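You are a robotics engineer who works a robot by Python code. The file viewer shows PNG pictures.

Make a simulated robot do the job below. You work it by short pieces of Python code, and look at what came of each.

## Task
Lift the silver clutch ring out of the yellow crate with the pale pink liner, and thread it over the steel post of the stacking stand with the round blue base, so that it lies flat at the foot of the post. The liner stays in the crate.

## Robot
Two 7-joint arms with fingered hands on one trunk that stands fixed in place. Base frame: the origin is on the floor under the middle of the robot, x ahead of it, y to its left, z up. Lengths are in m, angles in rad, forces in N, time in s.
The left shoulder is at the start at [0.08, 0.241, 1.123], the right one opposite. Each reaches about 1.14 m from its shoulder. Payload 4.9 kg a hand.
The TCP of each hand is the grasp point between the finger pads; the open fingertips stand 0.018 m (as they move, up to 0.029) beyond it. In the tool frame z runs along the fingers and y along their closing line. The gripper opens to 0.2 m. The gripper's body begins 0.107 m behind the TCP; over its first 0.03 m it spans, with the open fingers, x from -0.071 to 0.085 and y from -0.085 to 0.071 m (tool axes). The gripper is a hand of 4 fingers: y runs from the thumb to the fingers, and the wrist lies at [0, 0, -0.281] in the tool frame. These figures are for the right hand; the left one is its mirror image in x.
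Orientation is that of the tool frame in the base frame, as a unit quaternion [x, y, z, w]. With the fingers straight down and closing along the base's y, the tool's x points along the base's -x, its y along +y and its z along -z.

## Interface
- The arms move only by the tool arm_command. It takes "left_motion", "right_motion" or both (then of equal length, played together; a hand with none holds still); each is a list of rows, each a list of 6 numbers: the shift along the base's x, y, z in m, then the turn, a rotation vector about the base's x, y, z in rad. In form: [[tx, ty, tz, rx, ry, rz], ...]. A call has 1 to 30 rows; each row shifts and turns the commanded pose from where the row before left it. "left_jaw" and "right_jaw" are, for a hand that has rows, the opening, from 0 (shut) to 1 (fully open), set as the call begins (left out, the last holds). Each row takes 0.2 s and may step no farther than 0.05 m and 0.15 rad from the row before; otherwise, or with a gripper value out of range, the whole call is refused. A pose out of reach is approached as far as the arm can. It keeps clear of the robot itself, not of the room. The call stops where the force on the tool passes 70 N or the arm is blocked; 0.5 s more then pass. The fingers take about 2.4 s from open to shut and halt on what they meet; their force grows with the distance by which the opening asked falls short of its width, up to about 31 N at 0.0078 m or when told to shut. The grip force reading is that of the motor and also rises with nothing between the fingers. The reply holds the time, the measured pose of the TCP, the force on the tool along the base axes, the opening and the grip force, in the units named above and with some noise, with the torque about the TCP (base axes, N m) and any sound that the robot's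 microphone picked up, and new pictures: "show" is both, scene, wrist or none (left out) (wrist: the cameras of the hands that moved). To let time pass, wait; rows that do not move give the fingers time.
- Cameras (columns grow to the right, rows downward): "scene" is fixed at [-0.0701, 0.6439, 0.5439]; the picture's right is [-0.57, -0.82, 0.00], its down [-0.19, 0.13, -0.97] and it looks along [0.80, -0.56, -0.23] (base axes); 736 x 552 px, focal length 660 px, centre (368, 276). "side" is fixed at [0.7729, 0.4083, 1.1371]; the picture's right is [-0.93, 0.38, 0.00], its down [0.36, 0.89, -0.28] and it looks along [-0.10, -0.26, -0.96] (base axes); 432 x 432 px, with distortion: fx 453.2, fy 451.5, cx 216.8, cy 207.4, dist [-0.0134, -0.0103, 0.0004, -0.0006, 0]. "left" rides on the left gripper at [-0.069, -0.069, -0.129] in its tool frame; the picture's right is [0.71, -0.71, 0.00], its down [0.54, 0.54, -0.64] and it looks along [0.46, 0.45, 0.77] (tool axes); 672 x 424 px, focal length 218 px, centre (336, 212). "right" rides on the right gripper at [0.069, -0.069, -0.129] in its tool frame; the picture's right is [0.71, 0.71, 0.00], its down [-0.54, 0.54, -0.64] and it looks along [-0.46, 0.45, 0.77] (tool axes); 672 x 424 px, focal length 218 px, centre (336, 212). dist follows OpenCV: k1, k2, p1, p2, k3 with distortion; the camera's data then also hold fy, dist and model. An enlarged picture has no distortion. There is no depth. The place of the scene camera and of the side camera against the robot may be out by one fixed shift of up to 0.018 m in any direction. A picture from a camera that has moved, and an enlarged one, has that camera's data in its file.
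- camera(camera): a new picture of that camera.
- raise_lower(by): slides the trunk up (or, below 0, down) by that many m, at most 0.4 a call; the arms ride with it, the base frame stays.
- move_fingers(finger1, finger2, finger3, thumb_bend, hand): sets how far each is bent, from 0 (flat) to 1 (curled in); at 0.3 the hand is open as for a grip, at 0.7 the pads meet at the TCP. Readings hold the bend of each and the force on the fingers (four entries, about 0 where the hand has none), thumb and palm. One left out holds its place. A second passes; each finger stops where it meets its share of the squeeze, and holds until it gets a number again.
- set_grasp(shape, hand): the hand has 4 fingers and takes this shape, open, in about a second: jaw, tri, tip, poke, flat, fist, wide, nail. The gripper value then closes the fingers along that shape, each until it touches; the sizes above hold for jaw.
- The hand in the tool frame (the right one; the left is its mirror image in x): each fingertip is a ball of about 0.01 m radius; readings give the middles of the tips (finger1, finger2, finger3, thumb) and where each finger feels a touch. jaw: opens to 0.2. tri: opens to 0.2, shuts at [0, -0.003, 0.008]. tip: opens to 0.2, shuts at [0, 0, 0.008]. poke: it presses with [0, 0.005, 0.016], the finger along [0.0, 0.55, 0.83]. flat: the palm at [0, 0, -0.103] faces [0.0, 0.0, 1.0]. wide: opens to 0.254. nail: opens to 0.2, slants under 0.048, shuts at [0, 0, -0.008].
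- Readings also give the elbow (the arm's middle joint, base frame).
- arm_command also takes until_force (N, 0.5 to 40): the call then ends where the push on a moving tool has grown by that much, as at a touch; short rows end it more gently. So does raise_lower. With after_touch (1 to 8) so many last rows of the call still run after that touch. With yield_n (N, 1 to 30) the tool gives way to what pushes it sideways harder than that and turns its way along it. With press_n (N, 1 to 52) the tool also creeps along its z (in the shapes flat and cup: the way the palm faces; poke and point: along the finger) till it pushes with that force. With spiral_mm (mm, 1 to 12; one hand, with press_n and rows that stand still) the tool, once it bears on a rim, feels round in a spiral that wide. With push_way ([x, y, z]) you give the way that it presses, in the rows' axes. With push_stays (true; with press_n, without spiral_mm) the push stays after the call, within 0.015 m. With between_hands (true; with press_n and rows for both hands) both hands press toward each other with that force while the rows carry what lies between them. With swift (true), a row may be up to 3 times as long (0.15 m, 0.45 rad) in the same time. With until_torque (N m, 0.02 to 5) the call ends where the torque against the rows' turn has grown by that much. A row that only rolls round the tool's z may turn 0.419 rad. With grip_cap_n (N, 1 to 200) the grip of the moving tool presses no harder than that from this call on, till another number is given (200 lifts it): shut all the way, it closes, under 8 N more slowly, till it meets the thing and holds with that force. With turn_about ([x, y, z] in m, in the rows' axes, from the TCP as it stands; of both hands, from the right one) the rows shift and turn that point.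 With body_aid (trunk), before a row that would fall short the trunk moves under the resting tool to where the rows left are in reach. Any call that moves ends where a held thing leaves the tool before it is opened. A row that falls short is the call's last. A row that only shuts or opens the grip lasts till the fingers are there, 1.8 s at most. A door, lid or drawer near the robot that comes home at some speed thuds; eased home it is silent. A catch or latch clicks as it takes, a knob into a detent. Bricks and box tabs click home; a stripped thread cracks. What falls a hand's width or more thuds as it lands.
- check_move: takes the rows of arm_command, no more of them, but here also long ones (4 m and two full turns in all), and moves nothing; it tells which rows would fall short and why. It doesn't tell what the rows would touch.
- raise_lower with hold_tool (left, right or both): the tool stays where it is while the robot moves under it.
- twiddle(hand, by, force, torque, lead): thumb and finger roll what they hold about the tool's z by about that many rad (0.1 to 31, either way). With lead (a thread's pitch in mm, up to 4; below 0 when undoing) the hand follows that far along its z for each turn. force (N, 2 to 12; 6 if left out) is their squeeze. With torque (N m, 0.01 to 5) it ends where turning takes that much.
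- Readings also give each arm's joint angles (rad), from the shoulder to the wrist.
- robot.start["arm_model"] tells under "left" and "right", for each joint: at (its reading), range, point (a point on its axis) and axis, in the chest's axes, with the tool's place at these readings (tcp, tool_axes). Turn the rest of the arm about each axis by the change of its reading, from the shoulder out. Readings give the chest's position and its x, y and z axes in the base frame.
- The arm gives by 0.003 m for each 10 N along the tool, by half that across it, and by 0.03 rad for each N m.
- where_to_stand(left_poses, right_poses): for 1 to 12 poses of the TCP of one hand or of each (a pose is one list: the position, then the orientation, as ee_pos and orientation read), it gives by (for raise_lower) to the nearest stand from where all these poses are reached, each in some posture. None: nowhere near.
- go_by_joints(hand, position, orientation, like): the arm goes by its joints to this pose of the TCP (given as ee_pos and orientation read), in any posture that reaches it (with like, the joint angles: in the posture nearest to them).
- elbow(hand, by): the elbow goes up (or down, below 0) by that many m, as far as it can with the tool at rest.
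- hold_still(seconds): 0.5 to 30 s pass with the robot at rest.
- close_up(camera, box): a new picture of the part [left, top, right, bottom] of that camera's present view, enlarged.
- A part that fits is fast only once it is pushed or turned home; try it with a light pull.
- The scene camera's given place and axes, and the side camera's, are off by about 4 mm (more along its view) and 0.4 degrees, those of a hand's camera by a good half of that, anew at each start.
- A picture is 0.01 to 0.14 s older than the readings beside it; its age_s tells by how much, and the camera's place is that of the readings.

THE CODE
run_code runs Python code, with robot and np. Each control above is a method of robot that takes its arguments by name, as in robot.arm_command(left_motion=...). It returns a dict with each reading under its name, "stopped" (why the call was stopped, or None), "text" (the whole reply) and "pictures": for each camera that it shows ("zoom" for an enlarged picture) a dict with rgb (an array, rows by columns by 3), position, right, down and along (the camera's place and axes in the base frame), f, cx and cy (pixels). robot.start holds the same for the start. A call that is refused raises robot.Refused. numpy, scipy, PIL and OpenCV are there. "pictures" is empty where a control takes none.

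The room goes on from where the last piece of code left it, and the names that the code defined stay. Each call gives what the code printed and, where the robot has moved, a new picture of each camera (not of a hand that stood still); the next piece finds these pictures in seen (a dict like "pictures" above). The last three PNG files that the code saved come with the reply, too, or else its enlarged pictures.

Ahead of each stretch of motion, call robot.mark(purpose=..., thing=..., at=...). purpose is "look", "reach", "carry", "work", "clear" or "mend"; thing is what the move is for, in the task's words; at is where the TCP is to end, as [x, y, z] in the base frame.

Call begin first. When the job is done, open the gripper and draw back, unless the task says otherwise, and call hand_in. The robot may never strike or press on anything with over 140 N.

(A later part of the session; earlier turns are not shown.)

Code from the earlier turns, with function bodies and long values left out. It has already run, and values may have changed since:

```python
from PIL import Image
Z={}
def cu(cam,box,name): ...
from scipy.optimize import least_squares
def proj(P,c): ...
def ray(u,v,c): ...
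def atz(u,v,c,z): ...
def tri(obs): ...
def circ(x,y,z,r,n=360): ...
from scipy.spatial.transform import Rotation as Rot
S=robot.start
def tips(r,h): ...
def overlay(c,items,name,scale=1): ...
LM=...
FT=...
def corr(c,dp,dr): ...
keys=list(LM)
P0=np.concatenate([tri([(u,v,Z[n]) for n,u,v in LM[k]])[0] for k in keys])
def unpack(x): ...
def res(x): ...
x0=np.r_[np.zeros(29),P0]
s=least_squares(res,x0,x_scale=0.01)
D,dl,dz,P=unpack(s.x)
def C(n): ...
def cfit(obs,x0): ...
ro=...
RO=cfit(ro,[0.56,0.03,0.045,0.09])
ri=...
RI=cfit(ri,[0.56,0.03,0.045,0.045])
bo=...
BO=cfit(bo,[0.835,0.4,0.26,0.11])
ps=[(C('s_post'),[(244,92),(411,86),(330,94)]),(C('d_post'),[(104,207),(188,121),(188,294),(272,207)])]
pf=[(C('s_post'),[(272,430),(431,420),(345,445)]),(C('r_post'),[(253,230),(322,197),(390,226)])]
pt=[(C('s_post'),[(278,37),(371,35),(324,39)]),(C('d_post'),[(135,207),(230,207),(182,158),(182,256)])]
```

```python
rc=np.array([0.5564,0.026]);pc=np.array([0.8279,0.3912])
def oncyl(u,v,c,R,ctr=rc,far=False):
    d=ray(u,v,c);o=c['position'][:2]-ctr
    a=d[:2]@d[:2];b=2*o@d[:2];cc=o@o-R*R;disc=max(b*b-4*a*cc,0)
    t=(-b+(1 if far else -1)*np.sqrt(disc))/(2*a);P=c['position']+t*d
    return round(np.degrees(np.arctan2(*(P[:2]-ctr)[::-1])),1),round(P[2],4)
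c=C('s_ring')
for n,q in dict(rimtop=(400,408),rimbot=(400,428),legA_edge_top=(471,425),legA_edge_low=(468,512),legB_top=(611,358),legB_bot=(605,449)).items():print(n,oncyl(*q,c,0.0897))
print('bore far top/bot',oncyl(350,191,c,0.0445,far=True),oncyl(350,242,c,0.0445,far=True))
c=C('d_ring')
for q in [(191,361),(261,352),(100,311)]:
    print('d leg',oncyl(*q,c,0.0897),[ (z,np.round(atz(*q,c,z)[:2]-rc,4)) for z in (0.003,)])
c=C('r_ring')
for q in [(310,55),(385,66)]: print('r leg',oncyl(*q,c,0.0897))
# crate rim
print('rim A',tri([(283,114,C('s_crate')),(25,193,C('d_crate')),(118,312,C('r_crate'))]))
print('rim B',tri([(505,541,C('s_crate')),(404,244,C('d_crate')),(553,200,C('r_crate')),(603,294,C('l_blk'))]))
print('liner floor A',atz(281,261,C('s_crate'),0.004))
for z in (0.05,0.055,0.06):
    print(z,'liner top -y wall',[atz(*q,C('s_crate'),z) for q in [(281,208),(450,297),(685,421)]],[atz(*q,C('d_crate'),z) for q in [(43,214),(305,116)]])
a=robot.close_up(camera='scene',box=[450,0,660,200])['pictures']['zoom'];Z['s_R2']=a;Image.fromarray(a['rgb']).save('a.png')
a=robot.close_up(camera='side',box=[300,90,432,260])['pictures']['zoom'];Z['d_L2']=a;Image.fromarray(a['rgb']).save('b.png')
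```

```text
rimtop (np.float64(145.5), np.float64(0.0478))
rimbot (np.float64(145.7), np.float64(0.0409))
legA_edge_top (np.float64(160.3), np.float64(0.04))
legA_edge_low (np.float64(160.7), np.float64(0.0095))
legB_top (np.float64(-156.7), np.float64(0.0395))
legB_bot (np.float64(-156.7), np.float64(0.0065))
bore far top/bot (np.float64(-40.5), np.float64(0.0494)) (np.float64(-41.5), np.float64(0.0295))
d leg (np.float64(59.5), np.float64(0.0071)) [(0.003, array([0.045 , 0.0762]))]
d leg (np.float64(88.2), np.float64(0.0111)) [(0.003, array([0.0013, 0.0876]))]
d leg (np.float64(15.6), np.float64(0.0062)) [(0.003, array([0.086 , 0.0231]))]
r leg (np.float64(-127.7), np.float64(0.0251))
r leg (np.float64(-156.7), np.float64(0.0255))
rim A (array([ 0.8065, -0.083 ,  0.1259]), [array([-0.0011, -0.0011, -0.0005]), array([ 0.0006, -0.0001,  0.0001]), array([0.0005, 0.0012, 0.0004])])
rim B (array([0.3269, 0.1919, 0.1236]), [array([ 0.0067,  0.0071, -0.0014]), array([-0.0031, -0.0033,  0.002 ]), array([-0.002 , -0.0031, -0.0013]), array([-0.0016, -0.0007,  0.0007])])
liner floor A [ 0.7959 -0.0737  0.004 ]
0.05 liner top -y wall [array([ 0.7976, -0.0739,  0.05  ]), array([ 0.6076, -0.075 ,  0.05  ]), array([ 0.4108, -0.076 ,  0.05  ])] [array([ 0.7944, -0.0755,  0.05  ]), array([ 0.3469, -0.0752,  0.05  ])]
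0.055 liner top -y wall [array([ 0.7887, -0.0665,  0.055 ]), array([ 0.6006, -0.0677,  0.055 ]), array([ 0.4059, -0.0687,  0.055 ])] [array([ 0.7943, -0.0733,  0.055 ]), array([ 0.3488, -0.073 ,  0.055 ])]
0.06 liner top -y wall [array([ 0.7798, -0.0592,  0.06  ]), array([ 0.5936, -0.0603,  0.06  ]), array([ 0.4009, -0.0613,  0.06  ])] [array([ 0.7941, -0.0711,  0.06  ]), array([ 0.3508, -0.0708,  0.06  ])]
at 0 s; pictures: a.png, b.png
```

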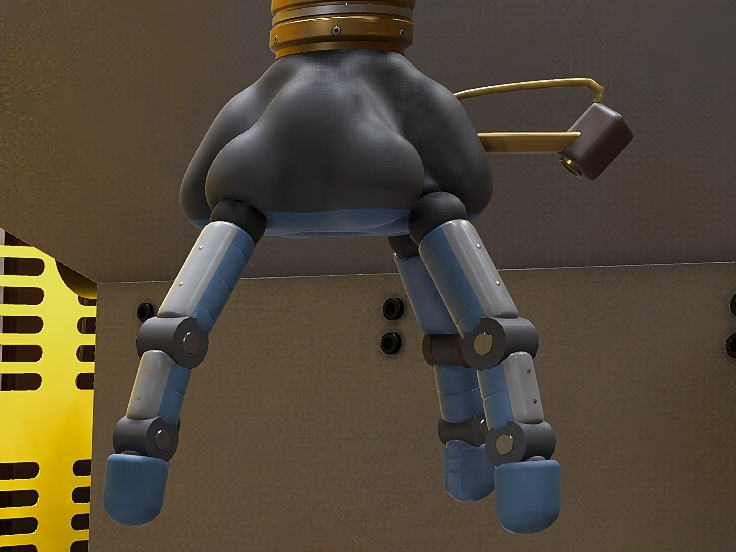

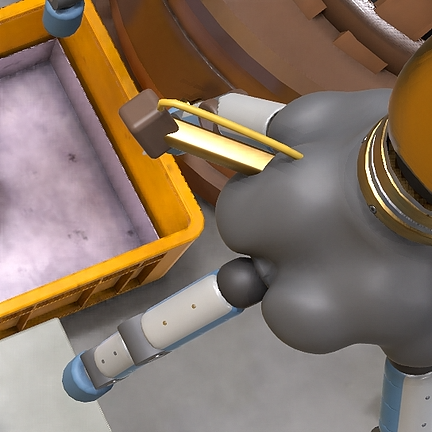

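```python
sc=corr(S['pictures']['scene'],*D['s']);sd=corr(S['pictures']['side'],*D['d']);rr=corr(S['pictures']['right'],*D['r'])
print('machine foot',[atz(*q,sc,0.0) for q in [(470,322),(650,378)]],[atz(*q,sd,0.0) for q in [(0,52),(155,0)]])
def aty(u,v,c,y):
    d=ray(u,v,c);return c['position']+d*(y-c['position'][1])/d[1]
for y in(-0.5,-0.55,-0.6):print(y,[aty(*q,sc,y) for q in [(457,102),(736,94),(457,300),(385,62),(358,12),(420,0)]])
def Q(yaw,tilt=0):
    return (Rot.from_rotvec([0,-tilt,0])*Rot.from_rotvec([0,0,yaw])*Rot.from_quat([0,1,0,0])).as_quat()
yaw=np.radians(-43)
print(Rot.from_quat(Q(yaw,0.6)).as_matrix())
poses=[[0.5564,0.026,0.046,*Q(yaw)],[0.8279,0.3912,0.53,*Q(yaw)],[0.8279,0.3912,0.36,*Q(yaw)],[0.81,0.3912,0.34,*Q(yaw,0.62)]]
for p in poses: print(robot.where_to_stand(left_poses=[[float(a) for a in p]])['text'])
print(robot.where_to_stand(left_poses=[[float(a) for a in p] for p in poses])['text'])
r=robot.check_move(left_motion=[[0.07,-0.303,-0.25,0,0,float(yaw)],[0,0,-0.231,0,0,0]],right_motion=[[-0.05,-0.28,0.05,0,0,0],[0]*6]);print(r['text'])
Image.fromarray(S['pictures']['right']['rgb']).resize((1344,848),Image.BICUBIC).save('a.png')
```

```text
machine foot [array([ 1.2081, -0.5984,  0.    ]), array([ 0.684 , -0.6351,  0.    ])] [array([ 1.0429, -0.5738,  0.    ]), array([ 0.5655, -0.5747,  0.    ])]
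-0.5 [array([ 1.184, -0.5  ,  0.588]), array([ 0.5078, -0.5   ,  0.586 ]), array([ 1.1579, -0.5   ,  0.0892]), array([ 1.4857, -0.5   ,  0.7025]), array([ 1.6208, -0.5   ,  0.8502]), array([ 1.3369, -0.5   ,  0.844 ])]
-0.55 [array([ 1.239 , -0.55  ,  0.5903]), array([ 0.5332, -0.55  ,  0.5882]), array([ 1.2118, -0.55  ,  0.0696]), array([ 1.554 , -0.55  ,  0.7098]), array([ 1.695, -0.55 ,  0.864]), array([ 1.3986, -0.55  ,  0.8575])]
-0.6 [array([ 1.2941, -0.6   ,  0.5926]), array([ 0.5585, -0.6   ,  0.5904]), array([ 1.2657, -0.6   ,  0.05  ]), array([ 1.6223, -0.6   ,  0.7171]), array([ 1.7692, -0.6   ,  0.8778]), array([ 1.4604, -0.6   ,  0.871 ])]
[[-0.6036  0.5629  0.5646]
 [ 0.682   0.7314  0.    ]
 [-0.413   0.3851 -0.8253]]
by: None
by: -0.1
by: None
by: -0.1
by: None
left hand would fall short: row 2 (row 2: the arm is stretched; short by 0.105 m and 0.0 rad; no clear posture reaches the last pose from here; with body_aid the robot looks for a place from which the rows are in reach)
left fingertips at the last pose, as now bent (base frame): [[0.636, -0.049, 0.039], [0.631, 0.106, 0.039], [0.475, 0.101, 0.039], [0.481, -0.055, 0.039]]
right fingertips at the last pose, as now bent (base frame): [[0.337, -0.292, 0.522], [0.446, -0.183, 0.522], [0.555, -0.292, 0.522], [0.446, -0.402, 0.522]]
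at 0 s; pictures: scene, side, a.png
```

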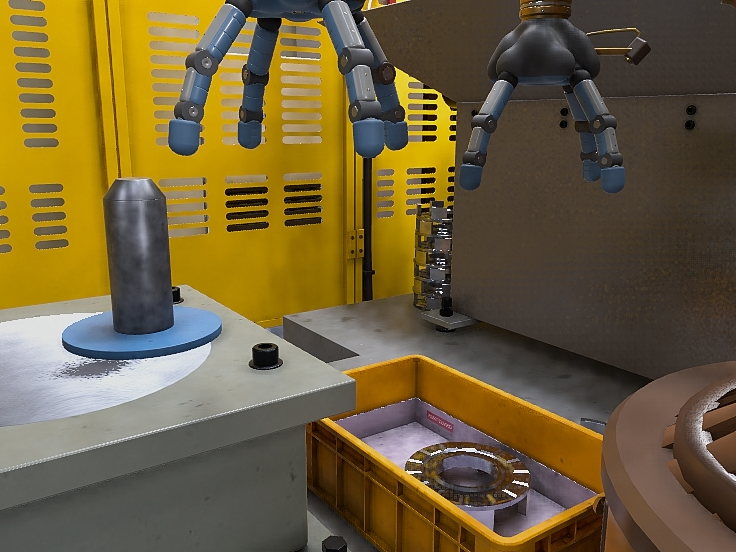

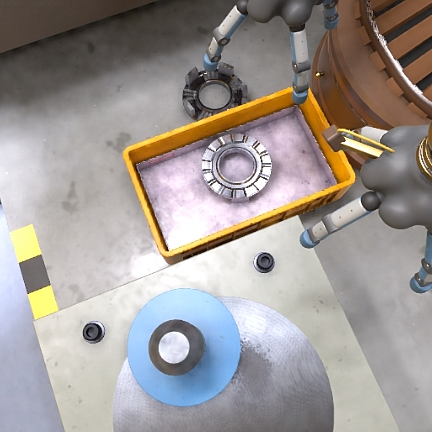

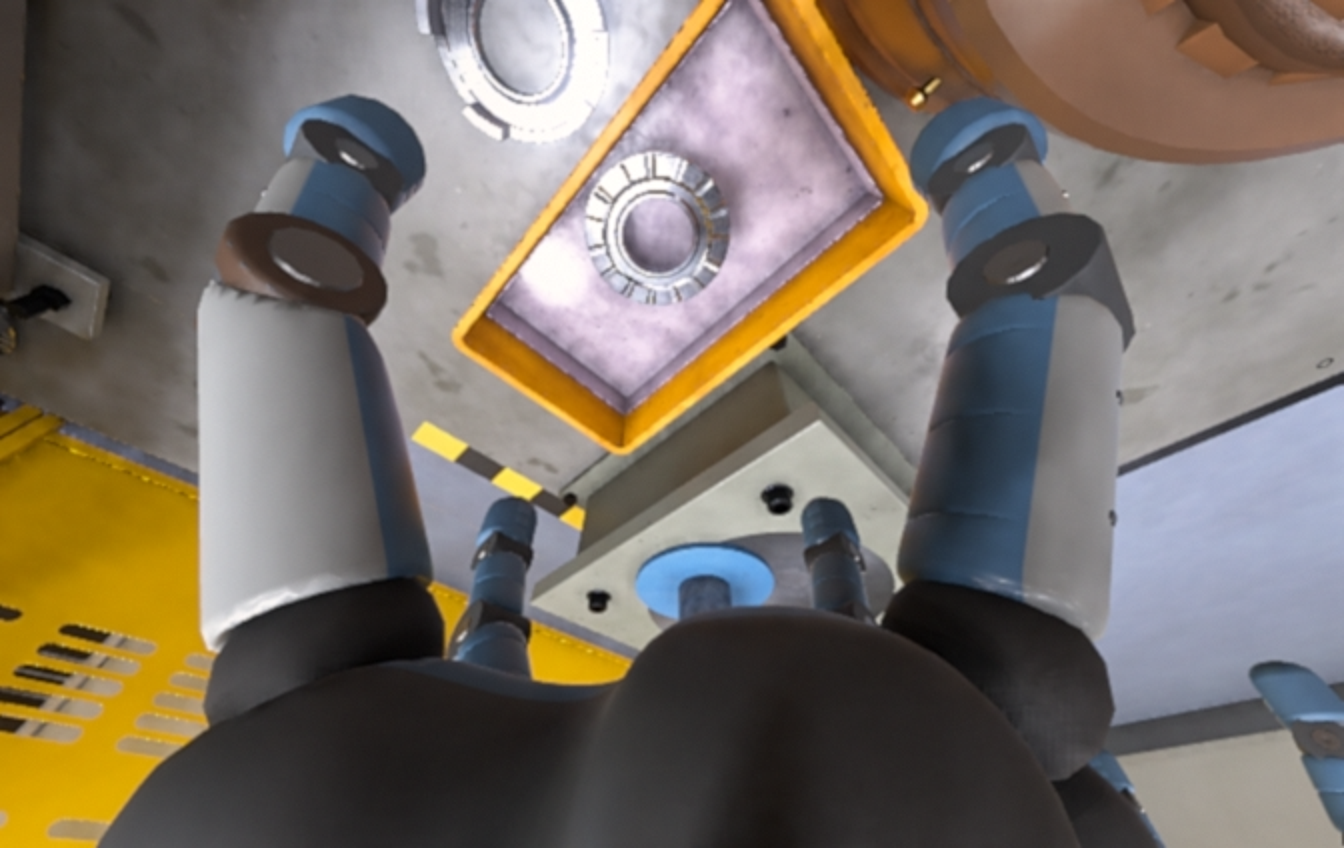

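```python
p=cu('scene',[340,0,736,200],'s_mach')
im=np.clip((p['rgb']/255.)**0.6*255*1.2,0,255).astype(np.uint8);Image.fromarray(im).save('s_mach.png')
def atx(u,v,c,x):
    d=ray(u,v,c);return c['position']+d*(x-c['position'][0])/d[0]
x_end=aty(457,102,sc,-0.575)[0];print(x_end,[atx(*q,sc,x_end) for q in [(457,102),(385,62),(358,12)]])
AM=S['arm_model']
def fk(h,q,dz=0):
    m=AM[h];R=np.eye(3);t=np.zeros(3);pts=[]
    for i in range(7):
        a=np.array(m['axis'][i]);a/=np.linalg.norm(a);p=np.array(m['point'][i]);pts.append(R@p+t)
        Ri=Rot.from_rotvec(a*(q[i]-m['at'][i])).as_matrix()
        t=R@(p-Ri@p)+t;R=R@Ri
    Cx=np.array(S['chest axes']).T;c0=np.array(S['chest position'])+[0,0,dz]
    return Cx@(R@np.array(m['tcp'])+t)+c0,Cx@R@np.array(m['tool_axes']).T,[Cx@p+c0 for p in pts]
print(fk('left',S['left_joint angles'])[:2])
for q4 in (0.035,0.1,0.2,0.3,0.4,0.5,0.6,0.8):
    q=list(S['left_joint angles']);q[3]=q4;pts=fk('left',q)[2];print(q4,np.linalg.norm(pts[5]-pts[1]))
print(pts[1])
```

```text
s_mach {'position': array([-0.0701,  0.6439,  0.5439]), 'right': array([-0.5735, -0.8192,  0.    ]), 'down': array([-0.1858,  0.1301, -0.9739]), 'along': array([ 0.7979, -0.5585, -0.2268]), 'f': 1227.4, 'cx': 52.0, 'cy': 513.0, 'age_s': 0.055, 'rgb': (552, 736, 3)}
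1.2665335888141729 [array([ 1.2665, -0.575 ,  0.5915]), array([ 1.2665, -0.3395,  0.6791]), array([ 1.2665, -0.2613,  0.7844])]
(array([0.4846, 0.3293, 0.5284]), array([[-1.    , -0.0008,  0.0009],
       [-0.0008,  1.    , -0.    ],
       [-0.0009, -0.    , -1.    ]]))
0.035 0.8612695527030927
0.1 0.8630185954857456
0.2 0.8639320658212779
0.3 0.8626895466603723
0.4 0.8592941583509799
0.5 0.8537544281937806
0.6 0.8460842702641301
0.8 0.8244350516859433
[0.0799 0.2411 1.1223]
at 0 s; pictures: s_mach.png
```

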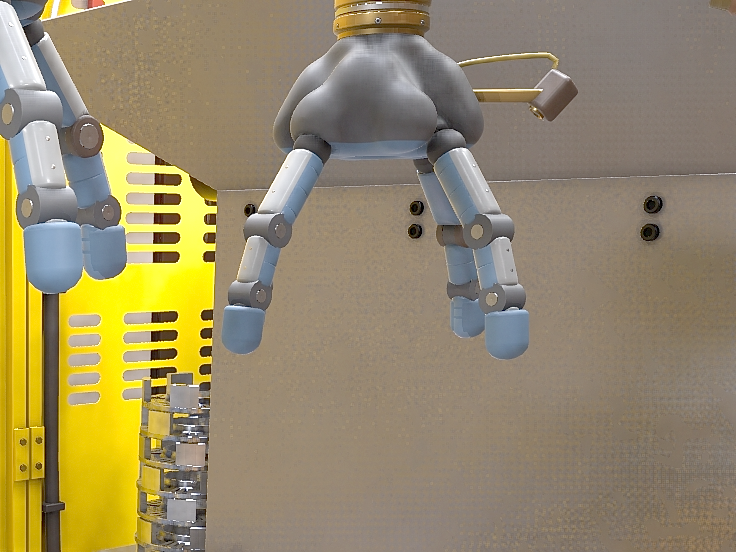

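```python
robot.mark(purpose='reach',thing='silver clutch ring',at=[0.556,0.026,0.046])
r=robot.raise_lower(by=-0.14);print(r['text']);last=r
def show(r,h='left'):
    print('t',r.get('t'),'stopped',r['stopped'])
    for k in ['ee_pos','orientation','ft_force','moment','grip_width','grasp_force','bend','finger forces','fingertips','joint angles']:
        print(' ',k,r.get(h+'_'+k))
pl=np.array(r['left_ee_pos']);pr=np.array(r['right_ee_pos'])
d1=np.array([0.5564,0.026,0.20])-pl
c=robot.check_move(left_motion=[[*map(float,d1),0,0,float(yaw)],[0,0,-0.154,0,0,0]],right_motion=[[-0.05,-0.25,0.0,0,0,0],[0]*6]);print(c['text'])
```

```text
t: 2.3
left_ee_pos: [0.4867, 0.3287, 0.3864]
left_orientation: [0.0, 1.0, -0.001, -0.001]
left_ft_force: [-0.2, 0.6, -0.3]
left_moment: [0.0, -0.01, 0.01]
left_grip_width: 0.1997
left_grasp_force: 0.1
left_shape: jaw
left_bend: [0.3, 0.3, 0.3, 0.3]
left_finger forces: [0.0, 0.0, 0.0, 0.0, 0.1, 0.0]
left_fingertips: [[-0.1106, 0.0002, 0.0078], [-0.0004, 0.1105, 0.0077], [0.1097, 0.0003, 0.0085], [0.0, -0.1106, 0.0073]]
left_joint angles: [0.152, -0.044, 0.059, 2.046, 0.003, -2.002, 1.361]
left_elbow: [0.1001, 0.2455, 0.5344]
right_ee_pos: [0.4958, -0.0113, 0.3387]
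right_orientation: [0.001, 1.0, -0.001, -0.001]
right_ft_force: [-0.1, 0.4, 0.2]
right_moment: [-0.01, 0.04, -0.01]
right_grip_width: 0.2
right_grasp_force: 0.0
right_shape: jaw
right_bend: [0.3, 0.3, 0.3, 0.3]
right_finger forces: [0.1, 0.1, 0.1, 0.0, 0.1, 0.1]
right_fingertips: [[0.1093, 0.0001, 0.0084], [-0.0005, 0.1092, 0.0076], [-0.1092, -0.0008, 0.0082], [0.0002, -0.1092, 0.008]]
right_joint angles: [-0.082, 0.065, -0.447, 1.812, 0.028, -1.869, -1.035]
right_elbow: [0.1449, -0.2165, 0.5401]
trunk travel left (down, up): [0.0, 0.84]
chest position: [0.0026, 0.001, 0.9843]
chest axes: [[1.0, 0.0, -0.0025], [0.0, 1.0, -0.0007], [0.0025, 0.0007, 1.0]]
every row is in reach
left fingertips at the last pose, as now bent (base frame): [[0.636, -0.049, 0.04], [0.63, 0.106, 0.04], [0.475, 0.101, 0.04], [0.48, -0.054, 0.04]]
right fingertips at the last pose, as now bent (base frame): [[0.337, -0.262, 0.332], [0.446, -0.153, 0.332], [0.555, -0.262, 0.332], [0.446, -0.372, 0.332]]
at 2 s; pictures: scene, right, left, side
```

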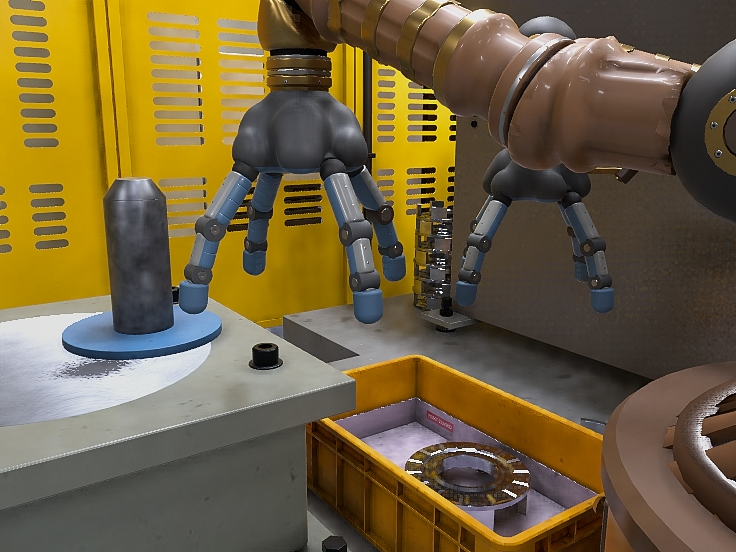

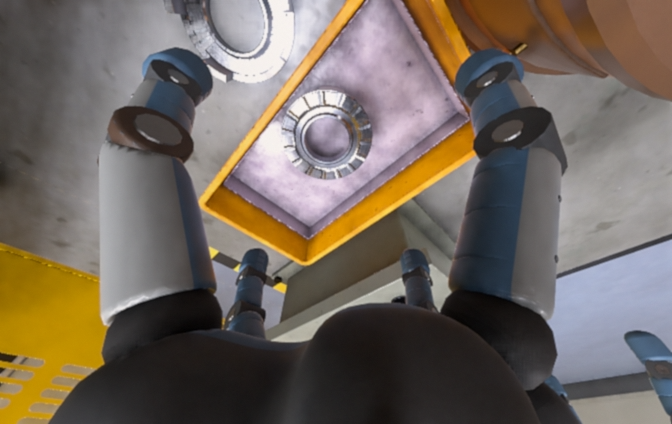

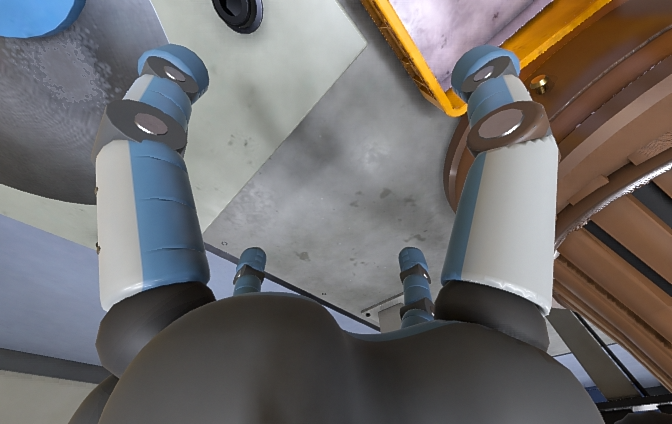

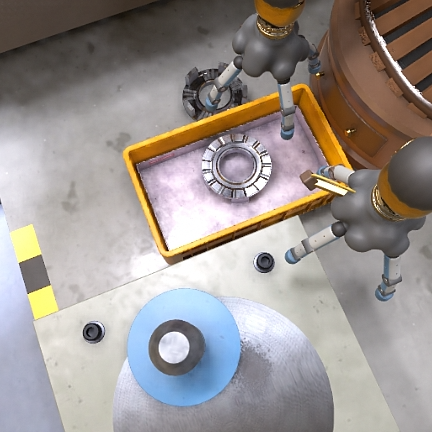

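```python
def smooth(s): s=np.clip(s,0,1);return s*s*(3-2*s)
def rows_from(Ps,Rs):
    out=[]
    for i in range(1,len(Ps)):
        out.append([*map(float,Ps[i]-Ps[i-1]),*map(float,(Rs[i]*Rs[i-1].inv()).as_rotvec())])
    a=np.array(out);print('n',len(a),'max step',np.linalg.norm(a[:,:3],axis=1).max(),np.linalg.norm(a[:,3:],axis=1).max())
    return out
N=17;s=np.arange(N+1)/N
p0=np.array(last['left_ee_pos']);p1=np.array([0.5564,0.026,0.105])
Ps=[np.r_[p0[:2]+(p1[:2]-p0[:2])*smooth(t/0.72),p0[2]+(p1[2]-p0[2])*smooth((t-0.36)/0.64)] for t in s]
Rs=[Rot.from_rotvec([0,0,yaw*smooth(t/0.7)]) for t in s]
Pr=[np.array([-0.05,-0.25,0.0])*smooth(t/0.58) for t in s]
Lr=rows_from(Ps,Rs);Rr=rows_from(Pr,[Rot.identity()]*(N+1))
print(np.array(Ps))
c=robot.check_move(left_motion=Lr,right_motion=Rr);print(c['text'])
if 'every row is in reach' in c['text']:
    last=robot.arm_command(left_motion=Lr,right_motion=Rr,show='both');show(last);print(last['right_ee_pos'],last['right_ft_force'])
```

```text
n 17 max step 0.042338806787884944 0.09383599741029673
n 17 max step 0.038357599892520765 0.0
[[0.4867 0.3287 0.3864]
 [0.488  0.323  0.3864]
 [0.4917 0.3071 0.3864]
 [0.4972 0.2831 0.3864]
 [0.5042 0.2528 0.3864]
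 [0.5121 0.2184 0.3864]
 [0.5205 0.1818 0.3864]
 [0.529  0.1449 0.3812]
 [0.5371 0.1098 0.3641]
 [0.5443 0.0784 0.3377]
 [0.5503 0.0527 0.3046]
 [0.5544 0.0347 0.2673]
 [0.5563 0.0263 0.2287]
 [0.5564 0.026  0.1911]
 [0.5564 0.026  0.1574]
 [0.5564 0.026  0.13  ]
 [0.5564 0.026  0.1117]
 [0.5564 0.026  0.105 ]]
every row is in reach
left fingertips at the last pose, as now bent (base frame): [[0.636, -0.049, 0.099], [0.63, 0.107, 0.099], [0.475, 0.101, 0.099], [0.48, -0.054, 0.099]]
right fingertips at the last pose, as now bent (base frame): [[0.337, -0.262, 0.332], [0.446, -0.153, 0.332], [0.555, -0.262, 0.332], [0.446, -0.372, 0.332]]
t 6.2 stopped None
  ee_pos [0.5538, 0.0261, 0.1053]
  orientation [0.364, 0.931, 0.001, 0.001]
  ft_force [-0.8, -0.6, 0.0]
  moment [0.02, -0.02, 0.0]
  grip_width 0.1997
  grasp_force 0.1
  bend [0.3, 0.3, 0.3, 0.3]
  finger forces [0.0, 0.0, 0.1, 0.0, 0.0, 0.0]
  fingertips [[-0.1106, 0.0002, 0.0078], [-0.0004, 0.1105, 0.0077], [0.1097, 0.0003, 0.0085], [0.0, -0.1106, 0.0073]]
  joint angles [-0.234, 0.23, -0.267, 1.028, 0.061, -1.248, 1.299]
[0.4465, -0.2627, 0.3395] [-0.1, 0.3, -0.2]
at 6 s; pictures: scene, right, left, side
```

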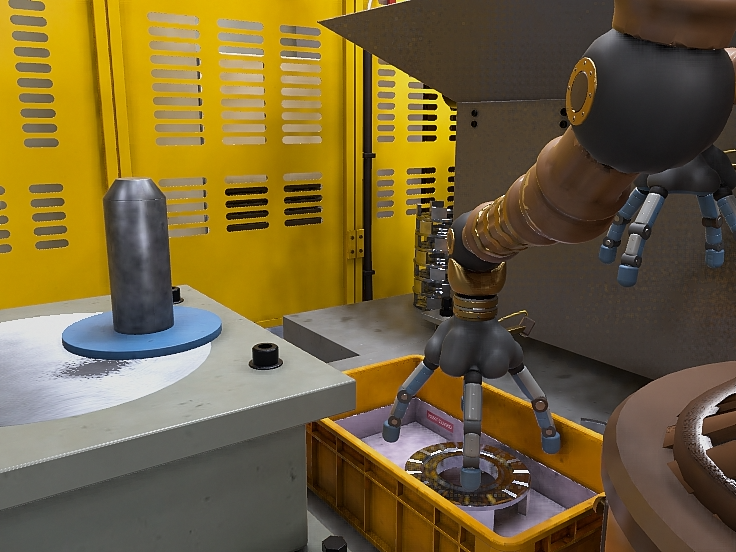

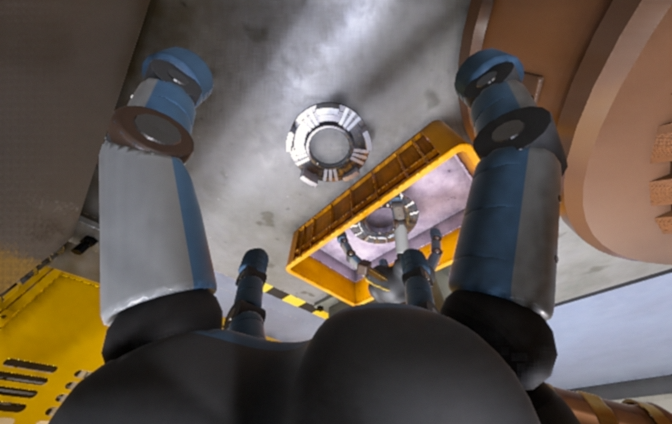

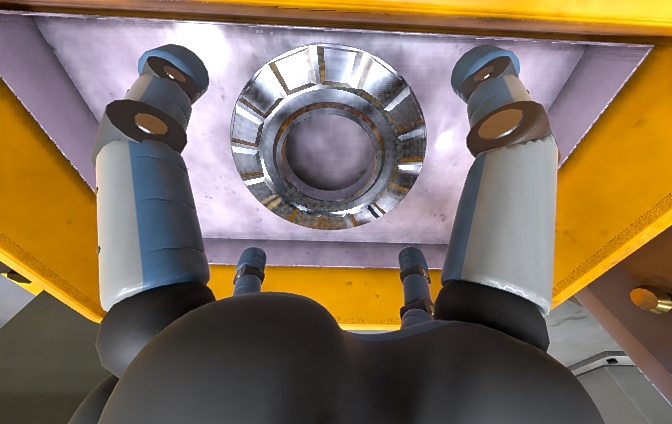

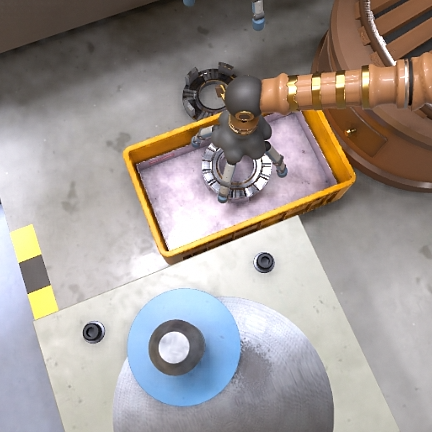

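```python
p=cu('left',[200,25,460,245],'l_ring')
c=C('l_ring')
overlay(c,[(circ(*rc,0.048,0.0897),'red'),(circ(*rc,0.049,0.0445),'red')],'o1',2)
overlay(corr(seen['left'],*D['l']),[(tips(last,'left'),'red')],'o2',2)
print(last['text'])
```

```text
l_ring {'position': array([ 0.5582, -0.07  ,  0.2348]), 'right': array([-0.9993, -0.0389, -0.0017]), 'down': array([-0.0309,  0.7656,  0.6426]), 'along': array([-0.0238,  0.6422, -0.7662]), 'f': 419.6, 'cx': 347.6, 'cy': 360.4, 'age_s': 0.053, 'rgb': (424, 672, 3)}
t: 6.2
left_ee_pos: [0.5538, 0.0261, 0.1053]
left_orientation: [0.364, 0.931, 0.001, 0.001]
left_ft_force: [-0.8, -0.6, 0.0]
left_moment: [0.02, -0.02, 0.0]
left_grip_width: 0.1997
left_grasp_force: 0.1
left_shape: jaw
left_bend: [0.3, 0.3, 0.3, 0.3]
left_finger forces: [0.0, 0.0, 0.1, 0.0, 0.0, 0.0]
left_fingertips: [[-0.1106, 0.0002, 0.0078], [-0.0004, 0.1105, 0.0077], [0.1097, 0.0003, 0.0085], [0.0, -0.1106, 0.0073]]
left_joint angles: [-0.234, 0.23, -0.267, 1.028, 0.061, -1.248, 1.299]
left_elbow: [0.2175, 0.1986, 0.5579]
right_ee_pos: [0.4465, -0.2627, 0.3395]
right_orientation: [0.001, 1.0, 0.0, -0.001]
right_ft_force: [-0.1, 0.3, -0.2]
right_moment: [-0.01, 0.0, 0.0]
right_grip_width: 0.2
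right_grasp_force: 0.1
right_shape: jaw
right_bend: [0.3, 0.3, 0.3, 0.3]
right_finger forces: [0.0, 0.0, 0.0, 0.1, 0.0, 0.0]
right_fingertips: [[0.1093, 0.0001, 0.0084], [-0.0005, 0.1092, 0.0076], [-0.1092, -0.0008, 0.0082], [0.0002, -0.1092, 0.008]]
right_joint angles: [0.161, -0.183, -0.089, 2.059, -0.017, -1.876, -1.649]
right_elbow: [0.0394, -0.2328, 0.5362]
left joints allow a turn about the tool's z of: [5.061, -1.745]
right joints allow a turn about the tool's z of: [5.585, -1.396]
trunk travel left (down, up): [0.0, 0.84]
chest position: [0.0015, -0.0006, 0.9835]
chest axes: [[1.0, 0.0, -0.0026], [0.0, 1.0, 0.0006], [0.0026, -0.0006, 1.0]]
at 6 s; pictures: l_ring.png, o1.png, o2.png
```

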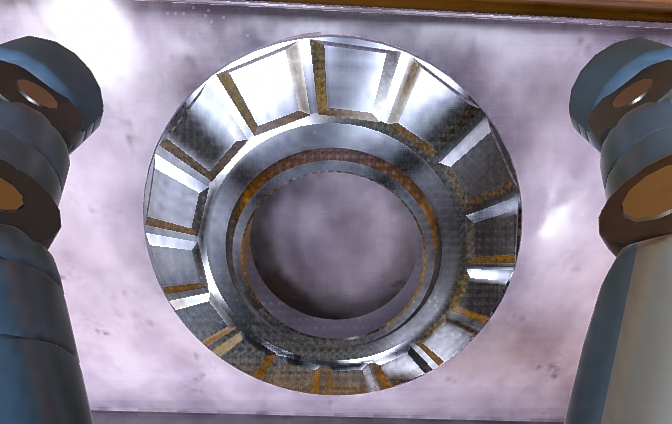

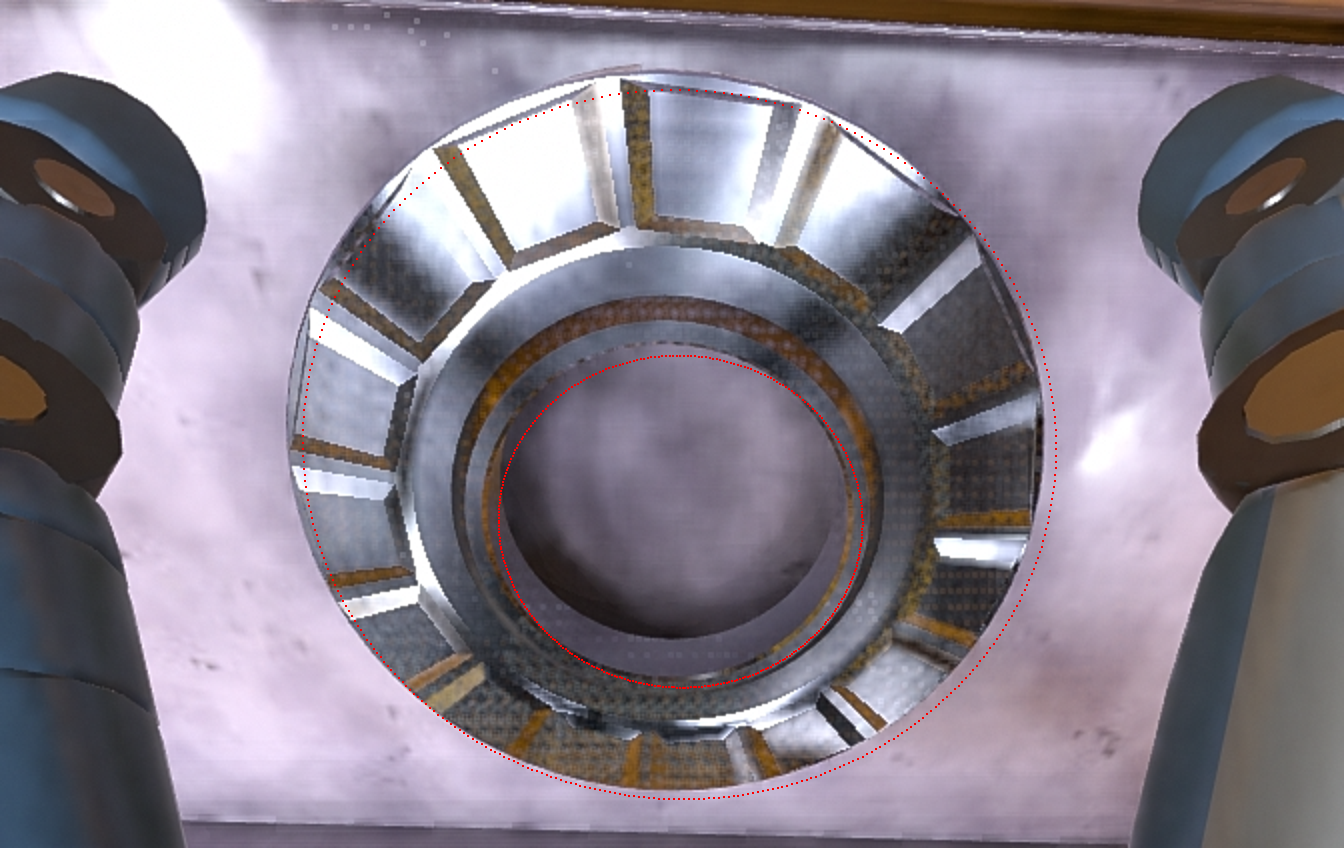

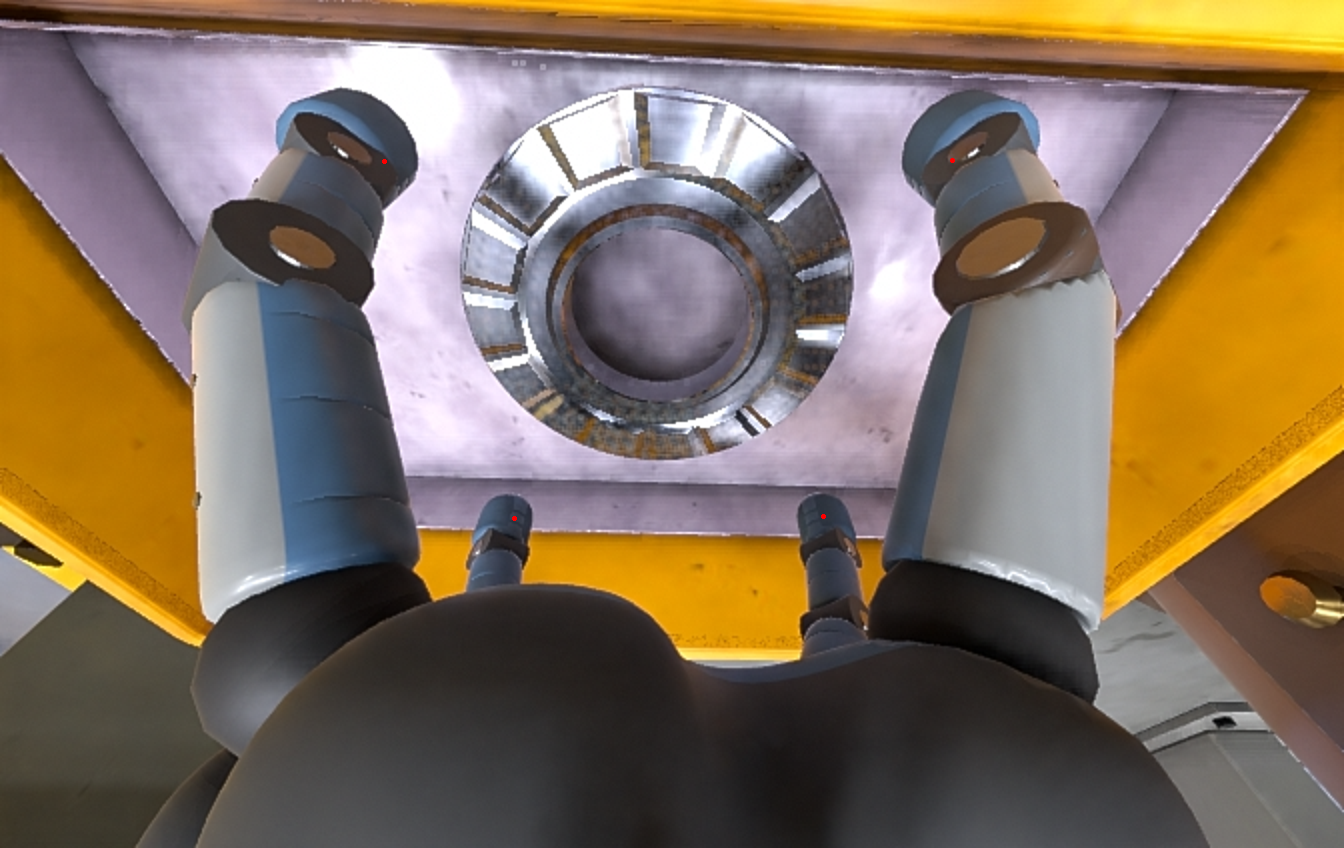

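```python
def lcam(c): return corr(c,c['right']*0.0033,np.zeros(3))
c=lcam(Z['l_ring'])
pts=[(144,210),(521,218),(335,35),(335,395),(215,73),(480,109),(205,350),(465,345)]
print(cfit([(c,pts)],[0.556,0.026,0.048,0.0897]))
for z in (0.046,0.048,0.05):
    P=np.array([atz(u,v,c,z) for u,v in pts]);A=np.c_[2*P[:,:2],np.ones(len(P))];k=np.linalg.lstsq(A,(P[:,:2]**2).sum(1),rcond=None)[0];print(z,k[:2],np.sqrt(k[2]+k[0]**2+k[1]**2))
p=cu('scene',[360,300,600,520],'s_pre')
overlay(C('s_pre'),[(tips(last,'left'),'red'),(circ(*rc,0.048,0.0897),'red')],'o1')
p=cu('side',[180,110,300,215],'d_pre')
overlay(C('d_pre'),[(tips(last,'left'),'red'),(circ(*rc,0.048,0.0897),'red')],'o2',2)
import os
os.remove('s_pre.png');os.remove('d_pre.png')
```

```text
(array([  1.0129,  11.5188, -22.1741,  10.6538]), array([ 1.6, -0.2, -1.7,  0.4,  0.8,  0.6, -2.8,  0.9]))
0.046 [0.5591 0.0277] 0.08985613596303636
0.048 [0.5591 0.0267] 0.08890424183140634
0.05 [0.559  0.0256] 0.08795234769977281
s_pre {'position': array([-0.0701,  0.6439,  0.5439]), 'right': array([-0.5735, -0.8192,  0.    ]), 'down': array([-0.1858,  0.1301, -0.9739]), 'along': array([ 0.7979, -0.5585, -0.2268]), 'f': 1657.0, 'cx': 87.0, 'cy': -60.2, 'age_s': 0.041, 'rgb': (552, 736, 3)}
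d_pre {'position': array([0.7729, 0.4083, 1.1371]), 'right': array([-0.9265,  0.3764,  0.    ]), 'down': array([ 0.3618,  0.8906, -0.2757]), 'along': array([-0.1038, -0.2554, -0.9612]), 'f': 1629.7, 'cx': 132.3, 'cy': 378.3, 'age_s': 0.052, 'rgb': (432, 432, 3)}
at 6 s; pictures: o1.png, o2.png
```

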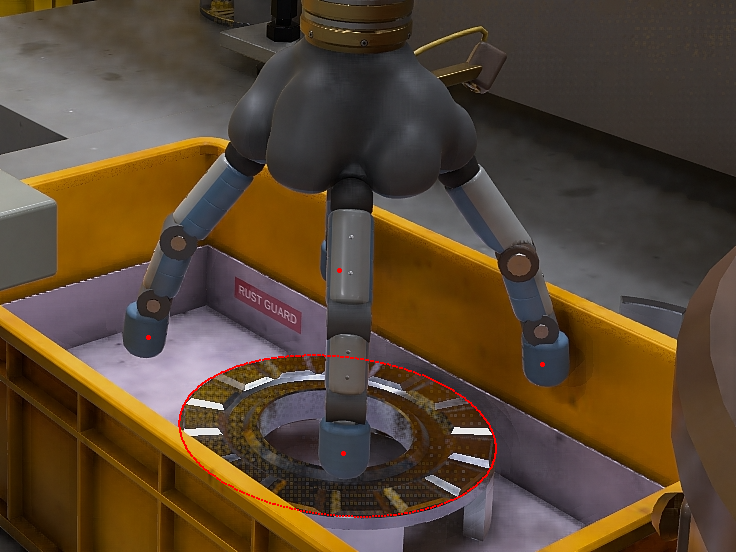

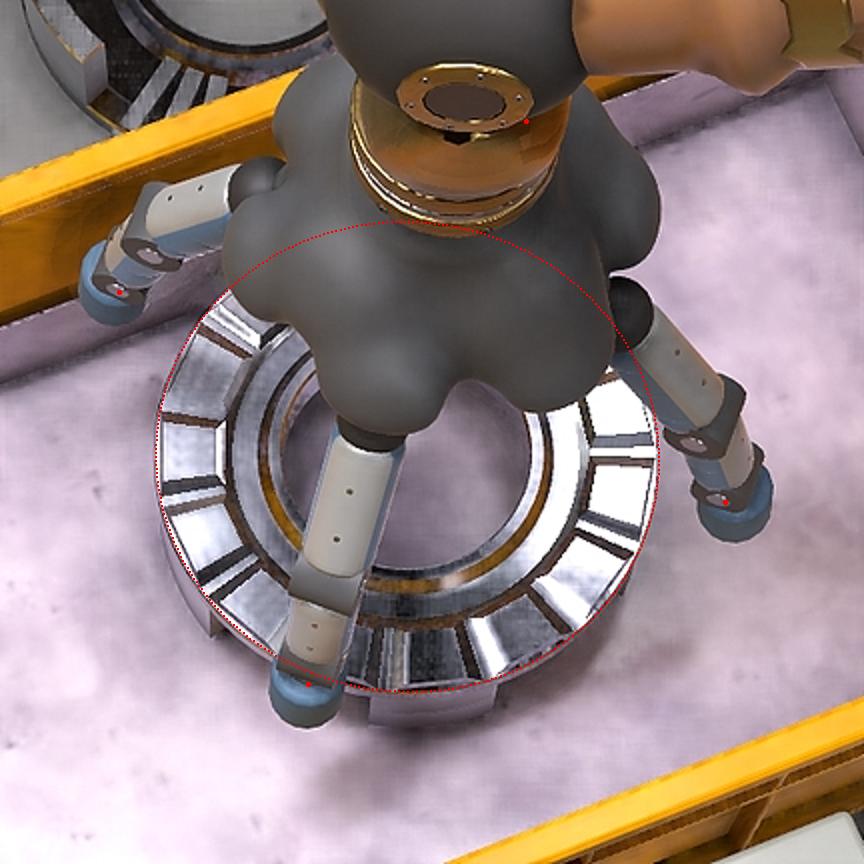

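```python
robot.mark(purpose='reach',thing='silver clutch ring',at=[0.557,0.026,0.047])
d=np.array([0.557,0.0258,0.047])-np.array(last['left_ee_pos'])
N=5;Ps=[np.r_[d[:2]*smooth(t/0.6),d[2]*smooth(t)] for t in np.arange(N+1)/N]
last=robot.arm_command(left_motion=rows_from(Ps,[Rot.identity()]*(N+1)));show(last)
if last['stopped'] is None and np.linalg.norm(last['left_ft_force'])<4 and abs(last['left_ee_pos'][2]-0.047)<0.003:
    last=robot.arm_command(left_motion=[[0]*6],left_jaw=0.0,show='both');print(last['text'])
```

```text
n 5 max step 0.01727690600035421 0.0
t 7.5 stopped None
  ee_pos [0.5596, 0.0255, 0.0467]
  orientation [0.364, 0.931, 0.001, 0.001]
  ft_force [0.3, -0.1, -0.3]
  moment [-0.03, -0.02, 0.01]
  grip_width 0.1997
  grasp_force 0.1
  bend [0.3, 0.3, 0.3, 0.3]
  finger forces [0.1, 0.0, 0.0, 0.0, 0.1, 0.0]
  fingertips [[-0.1106, 0.0002, 0.0078], [-0.0004, 0.1105, 0.0077], [0.1097, 0.0003, 0.0085], [0.0, -0.1106, 0.0073]]
  joint angles [-0.286, 0.353, -0.267, 0.688, 0.105, -1.028, 1.307]
t: 9.6
left_ee_pos: [0.5584, 0.0262, 0.0459]
left_orientation: [0.364, 0.931, -0.002, -0.001]
left_ft_force: [2.4, 1.5, -5.0]
left_mean force: [0.45, 0.31, -0.29]
left_moment: [-0.08, 0.15, -0.02]
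left_grip_width: 0.171
left_grasp_force: 30.6
left_shape: jaw
left_bend: [0.36, 0.36, 0.36, 0.36]
left_finger forces: [28.4, 29.4, 27.8, 0.0, 26.9, 0.0]
left_fingertips: [[-0.0941, 0.0004, 0.0085], [0.0002, 0.0943, 0.0086], [0.0956, 0.0003, 0.0094], [0.0001, -0.0962, 0.0094]]
left_touch: [[-0.0879, 0.0004, 0.0058], [-0.0007, 0.0883, 0.0053], [0.0899, -0.0001, 0.0073], [0.0, -0.0901, 0.006]]
left_joint angles: [-0.284, 0.354, -0.265, 0.686, 0.11, -1.03, 1.302]
left_elbow: [0.2628, 0.1759, 0.5778]
right_ee_pos: [0.4466, -0.2626, 0.3393]
right_orientation: [0.001, 1.0, 0.0, -0.001]
right_ft_force: [0.3, -0.5, 0.9]
right_mean force: [0.16, 0.13, 0.04]
right_moment: [0.0, 0.02, -0.02]
right_grip_width: 0.2
right_grasp_force: 0.1
right_shape: jaw
right_bend: [0.3, 0.3, 0.3, 0.3]
right_finger forces: [0.0, 0.0, 0.0, 0.0, 0.0, 0.0]
right_fingertips: [[0.1093, 0.0001, 0.0084], [-0.0005, 0.1092, 0.0076], [-0.1092, -0.0008, 0.0082], [0.0002, -0.1092, 0.008]]
right_joint angles: [0.161, -0.183, -0.089, 2.059, -0.017, -1.876, -1.649]
right_elbow: [0.0394, -0.2328, 0.5362]
left joints allow a turn about the tool's z of: [4.538, -1.745]
trunk travel left (down, up): [0.0, 0.84]
chest position: [0.003, -0.001, 0.9821]
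chest axes: [[1.0, 0.0001, -0.0032], [-0.0001, 1.0, 0.0006], [0.0032, -0.0006, 1.0]]
at 10 s; pictures: scene, left, side
```

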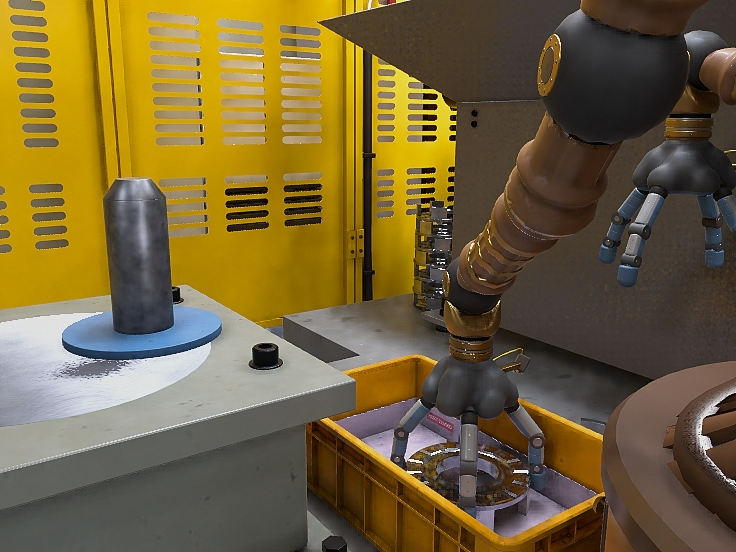

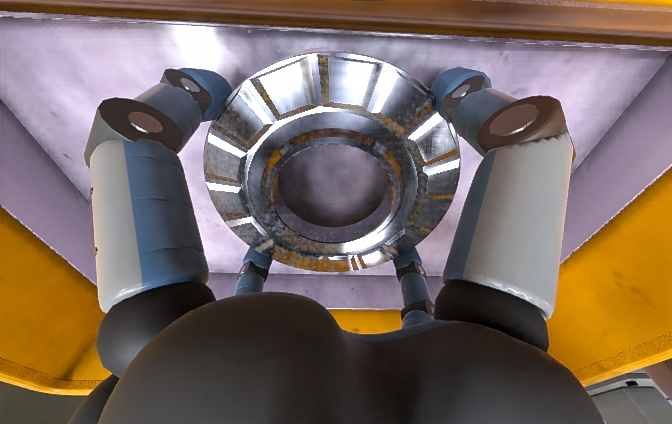

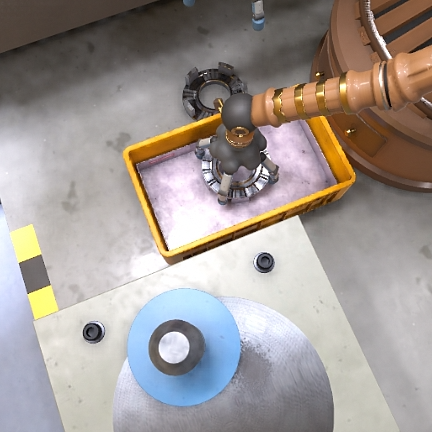

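```python
robot.mark(purpose='carry',thing='silver clutch ring',at=[0.828,0.391,0.55])
cmd=np.array([0.5596,0.0257,0.0467])
d=np.array([0.0,0.008,0.10]);N=7
Ps=[d*smooth(t) for t in np.arange(N+1)/N]
last=robot.arm_command(left_motion=rows_from(Ps,[Rot.identity()]*(N+1)),show='both');cmd+=d;show(last);print(last.get('left_touch'))
```

```text
n 7 max step 0.02135079516946624 0.0
t 11.1 stopped stopped in row 6 (left hand): the held thing left the tool; the commanded pose is now the measured one
  ee_pos [0.5589, 0.0312, 0.1166]
  orientation [0.366, 0.931, 0.0, 0.001]
  ft_force [-0.2, -0.1, 1.1]
  moment [0.0, 0.03, 0.03]
  grip_width 0.0586
  grasp_force 30.7
  bend [0.74, 0.74, 0.74, 0.6]
  finger forces [0.0, 0.0, 0.1, 0.0, 0.0, 0.0]
  fingertips [[-0.0119, -0.0016, -0.0081], [0.0005, 0.0111, -0.0078], [0.012, -0.0009, -0.0071], [-0.0002, -0.021, -0.0038]]
  joint angles [-0.229, 0.223, -0.253, 1.066, 0.058, -1.279, 1.285]
None
at 12 s; pictures: scene, left, side
```

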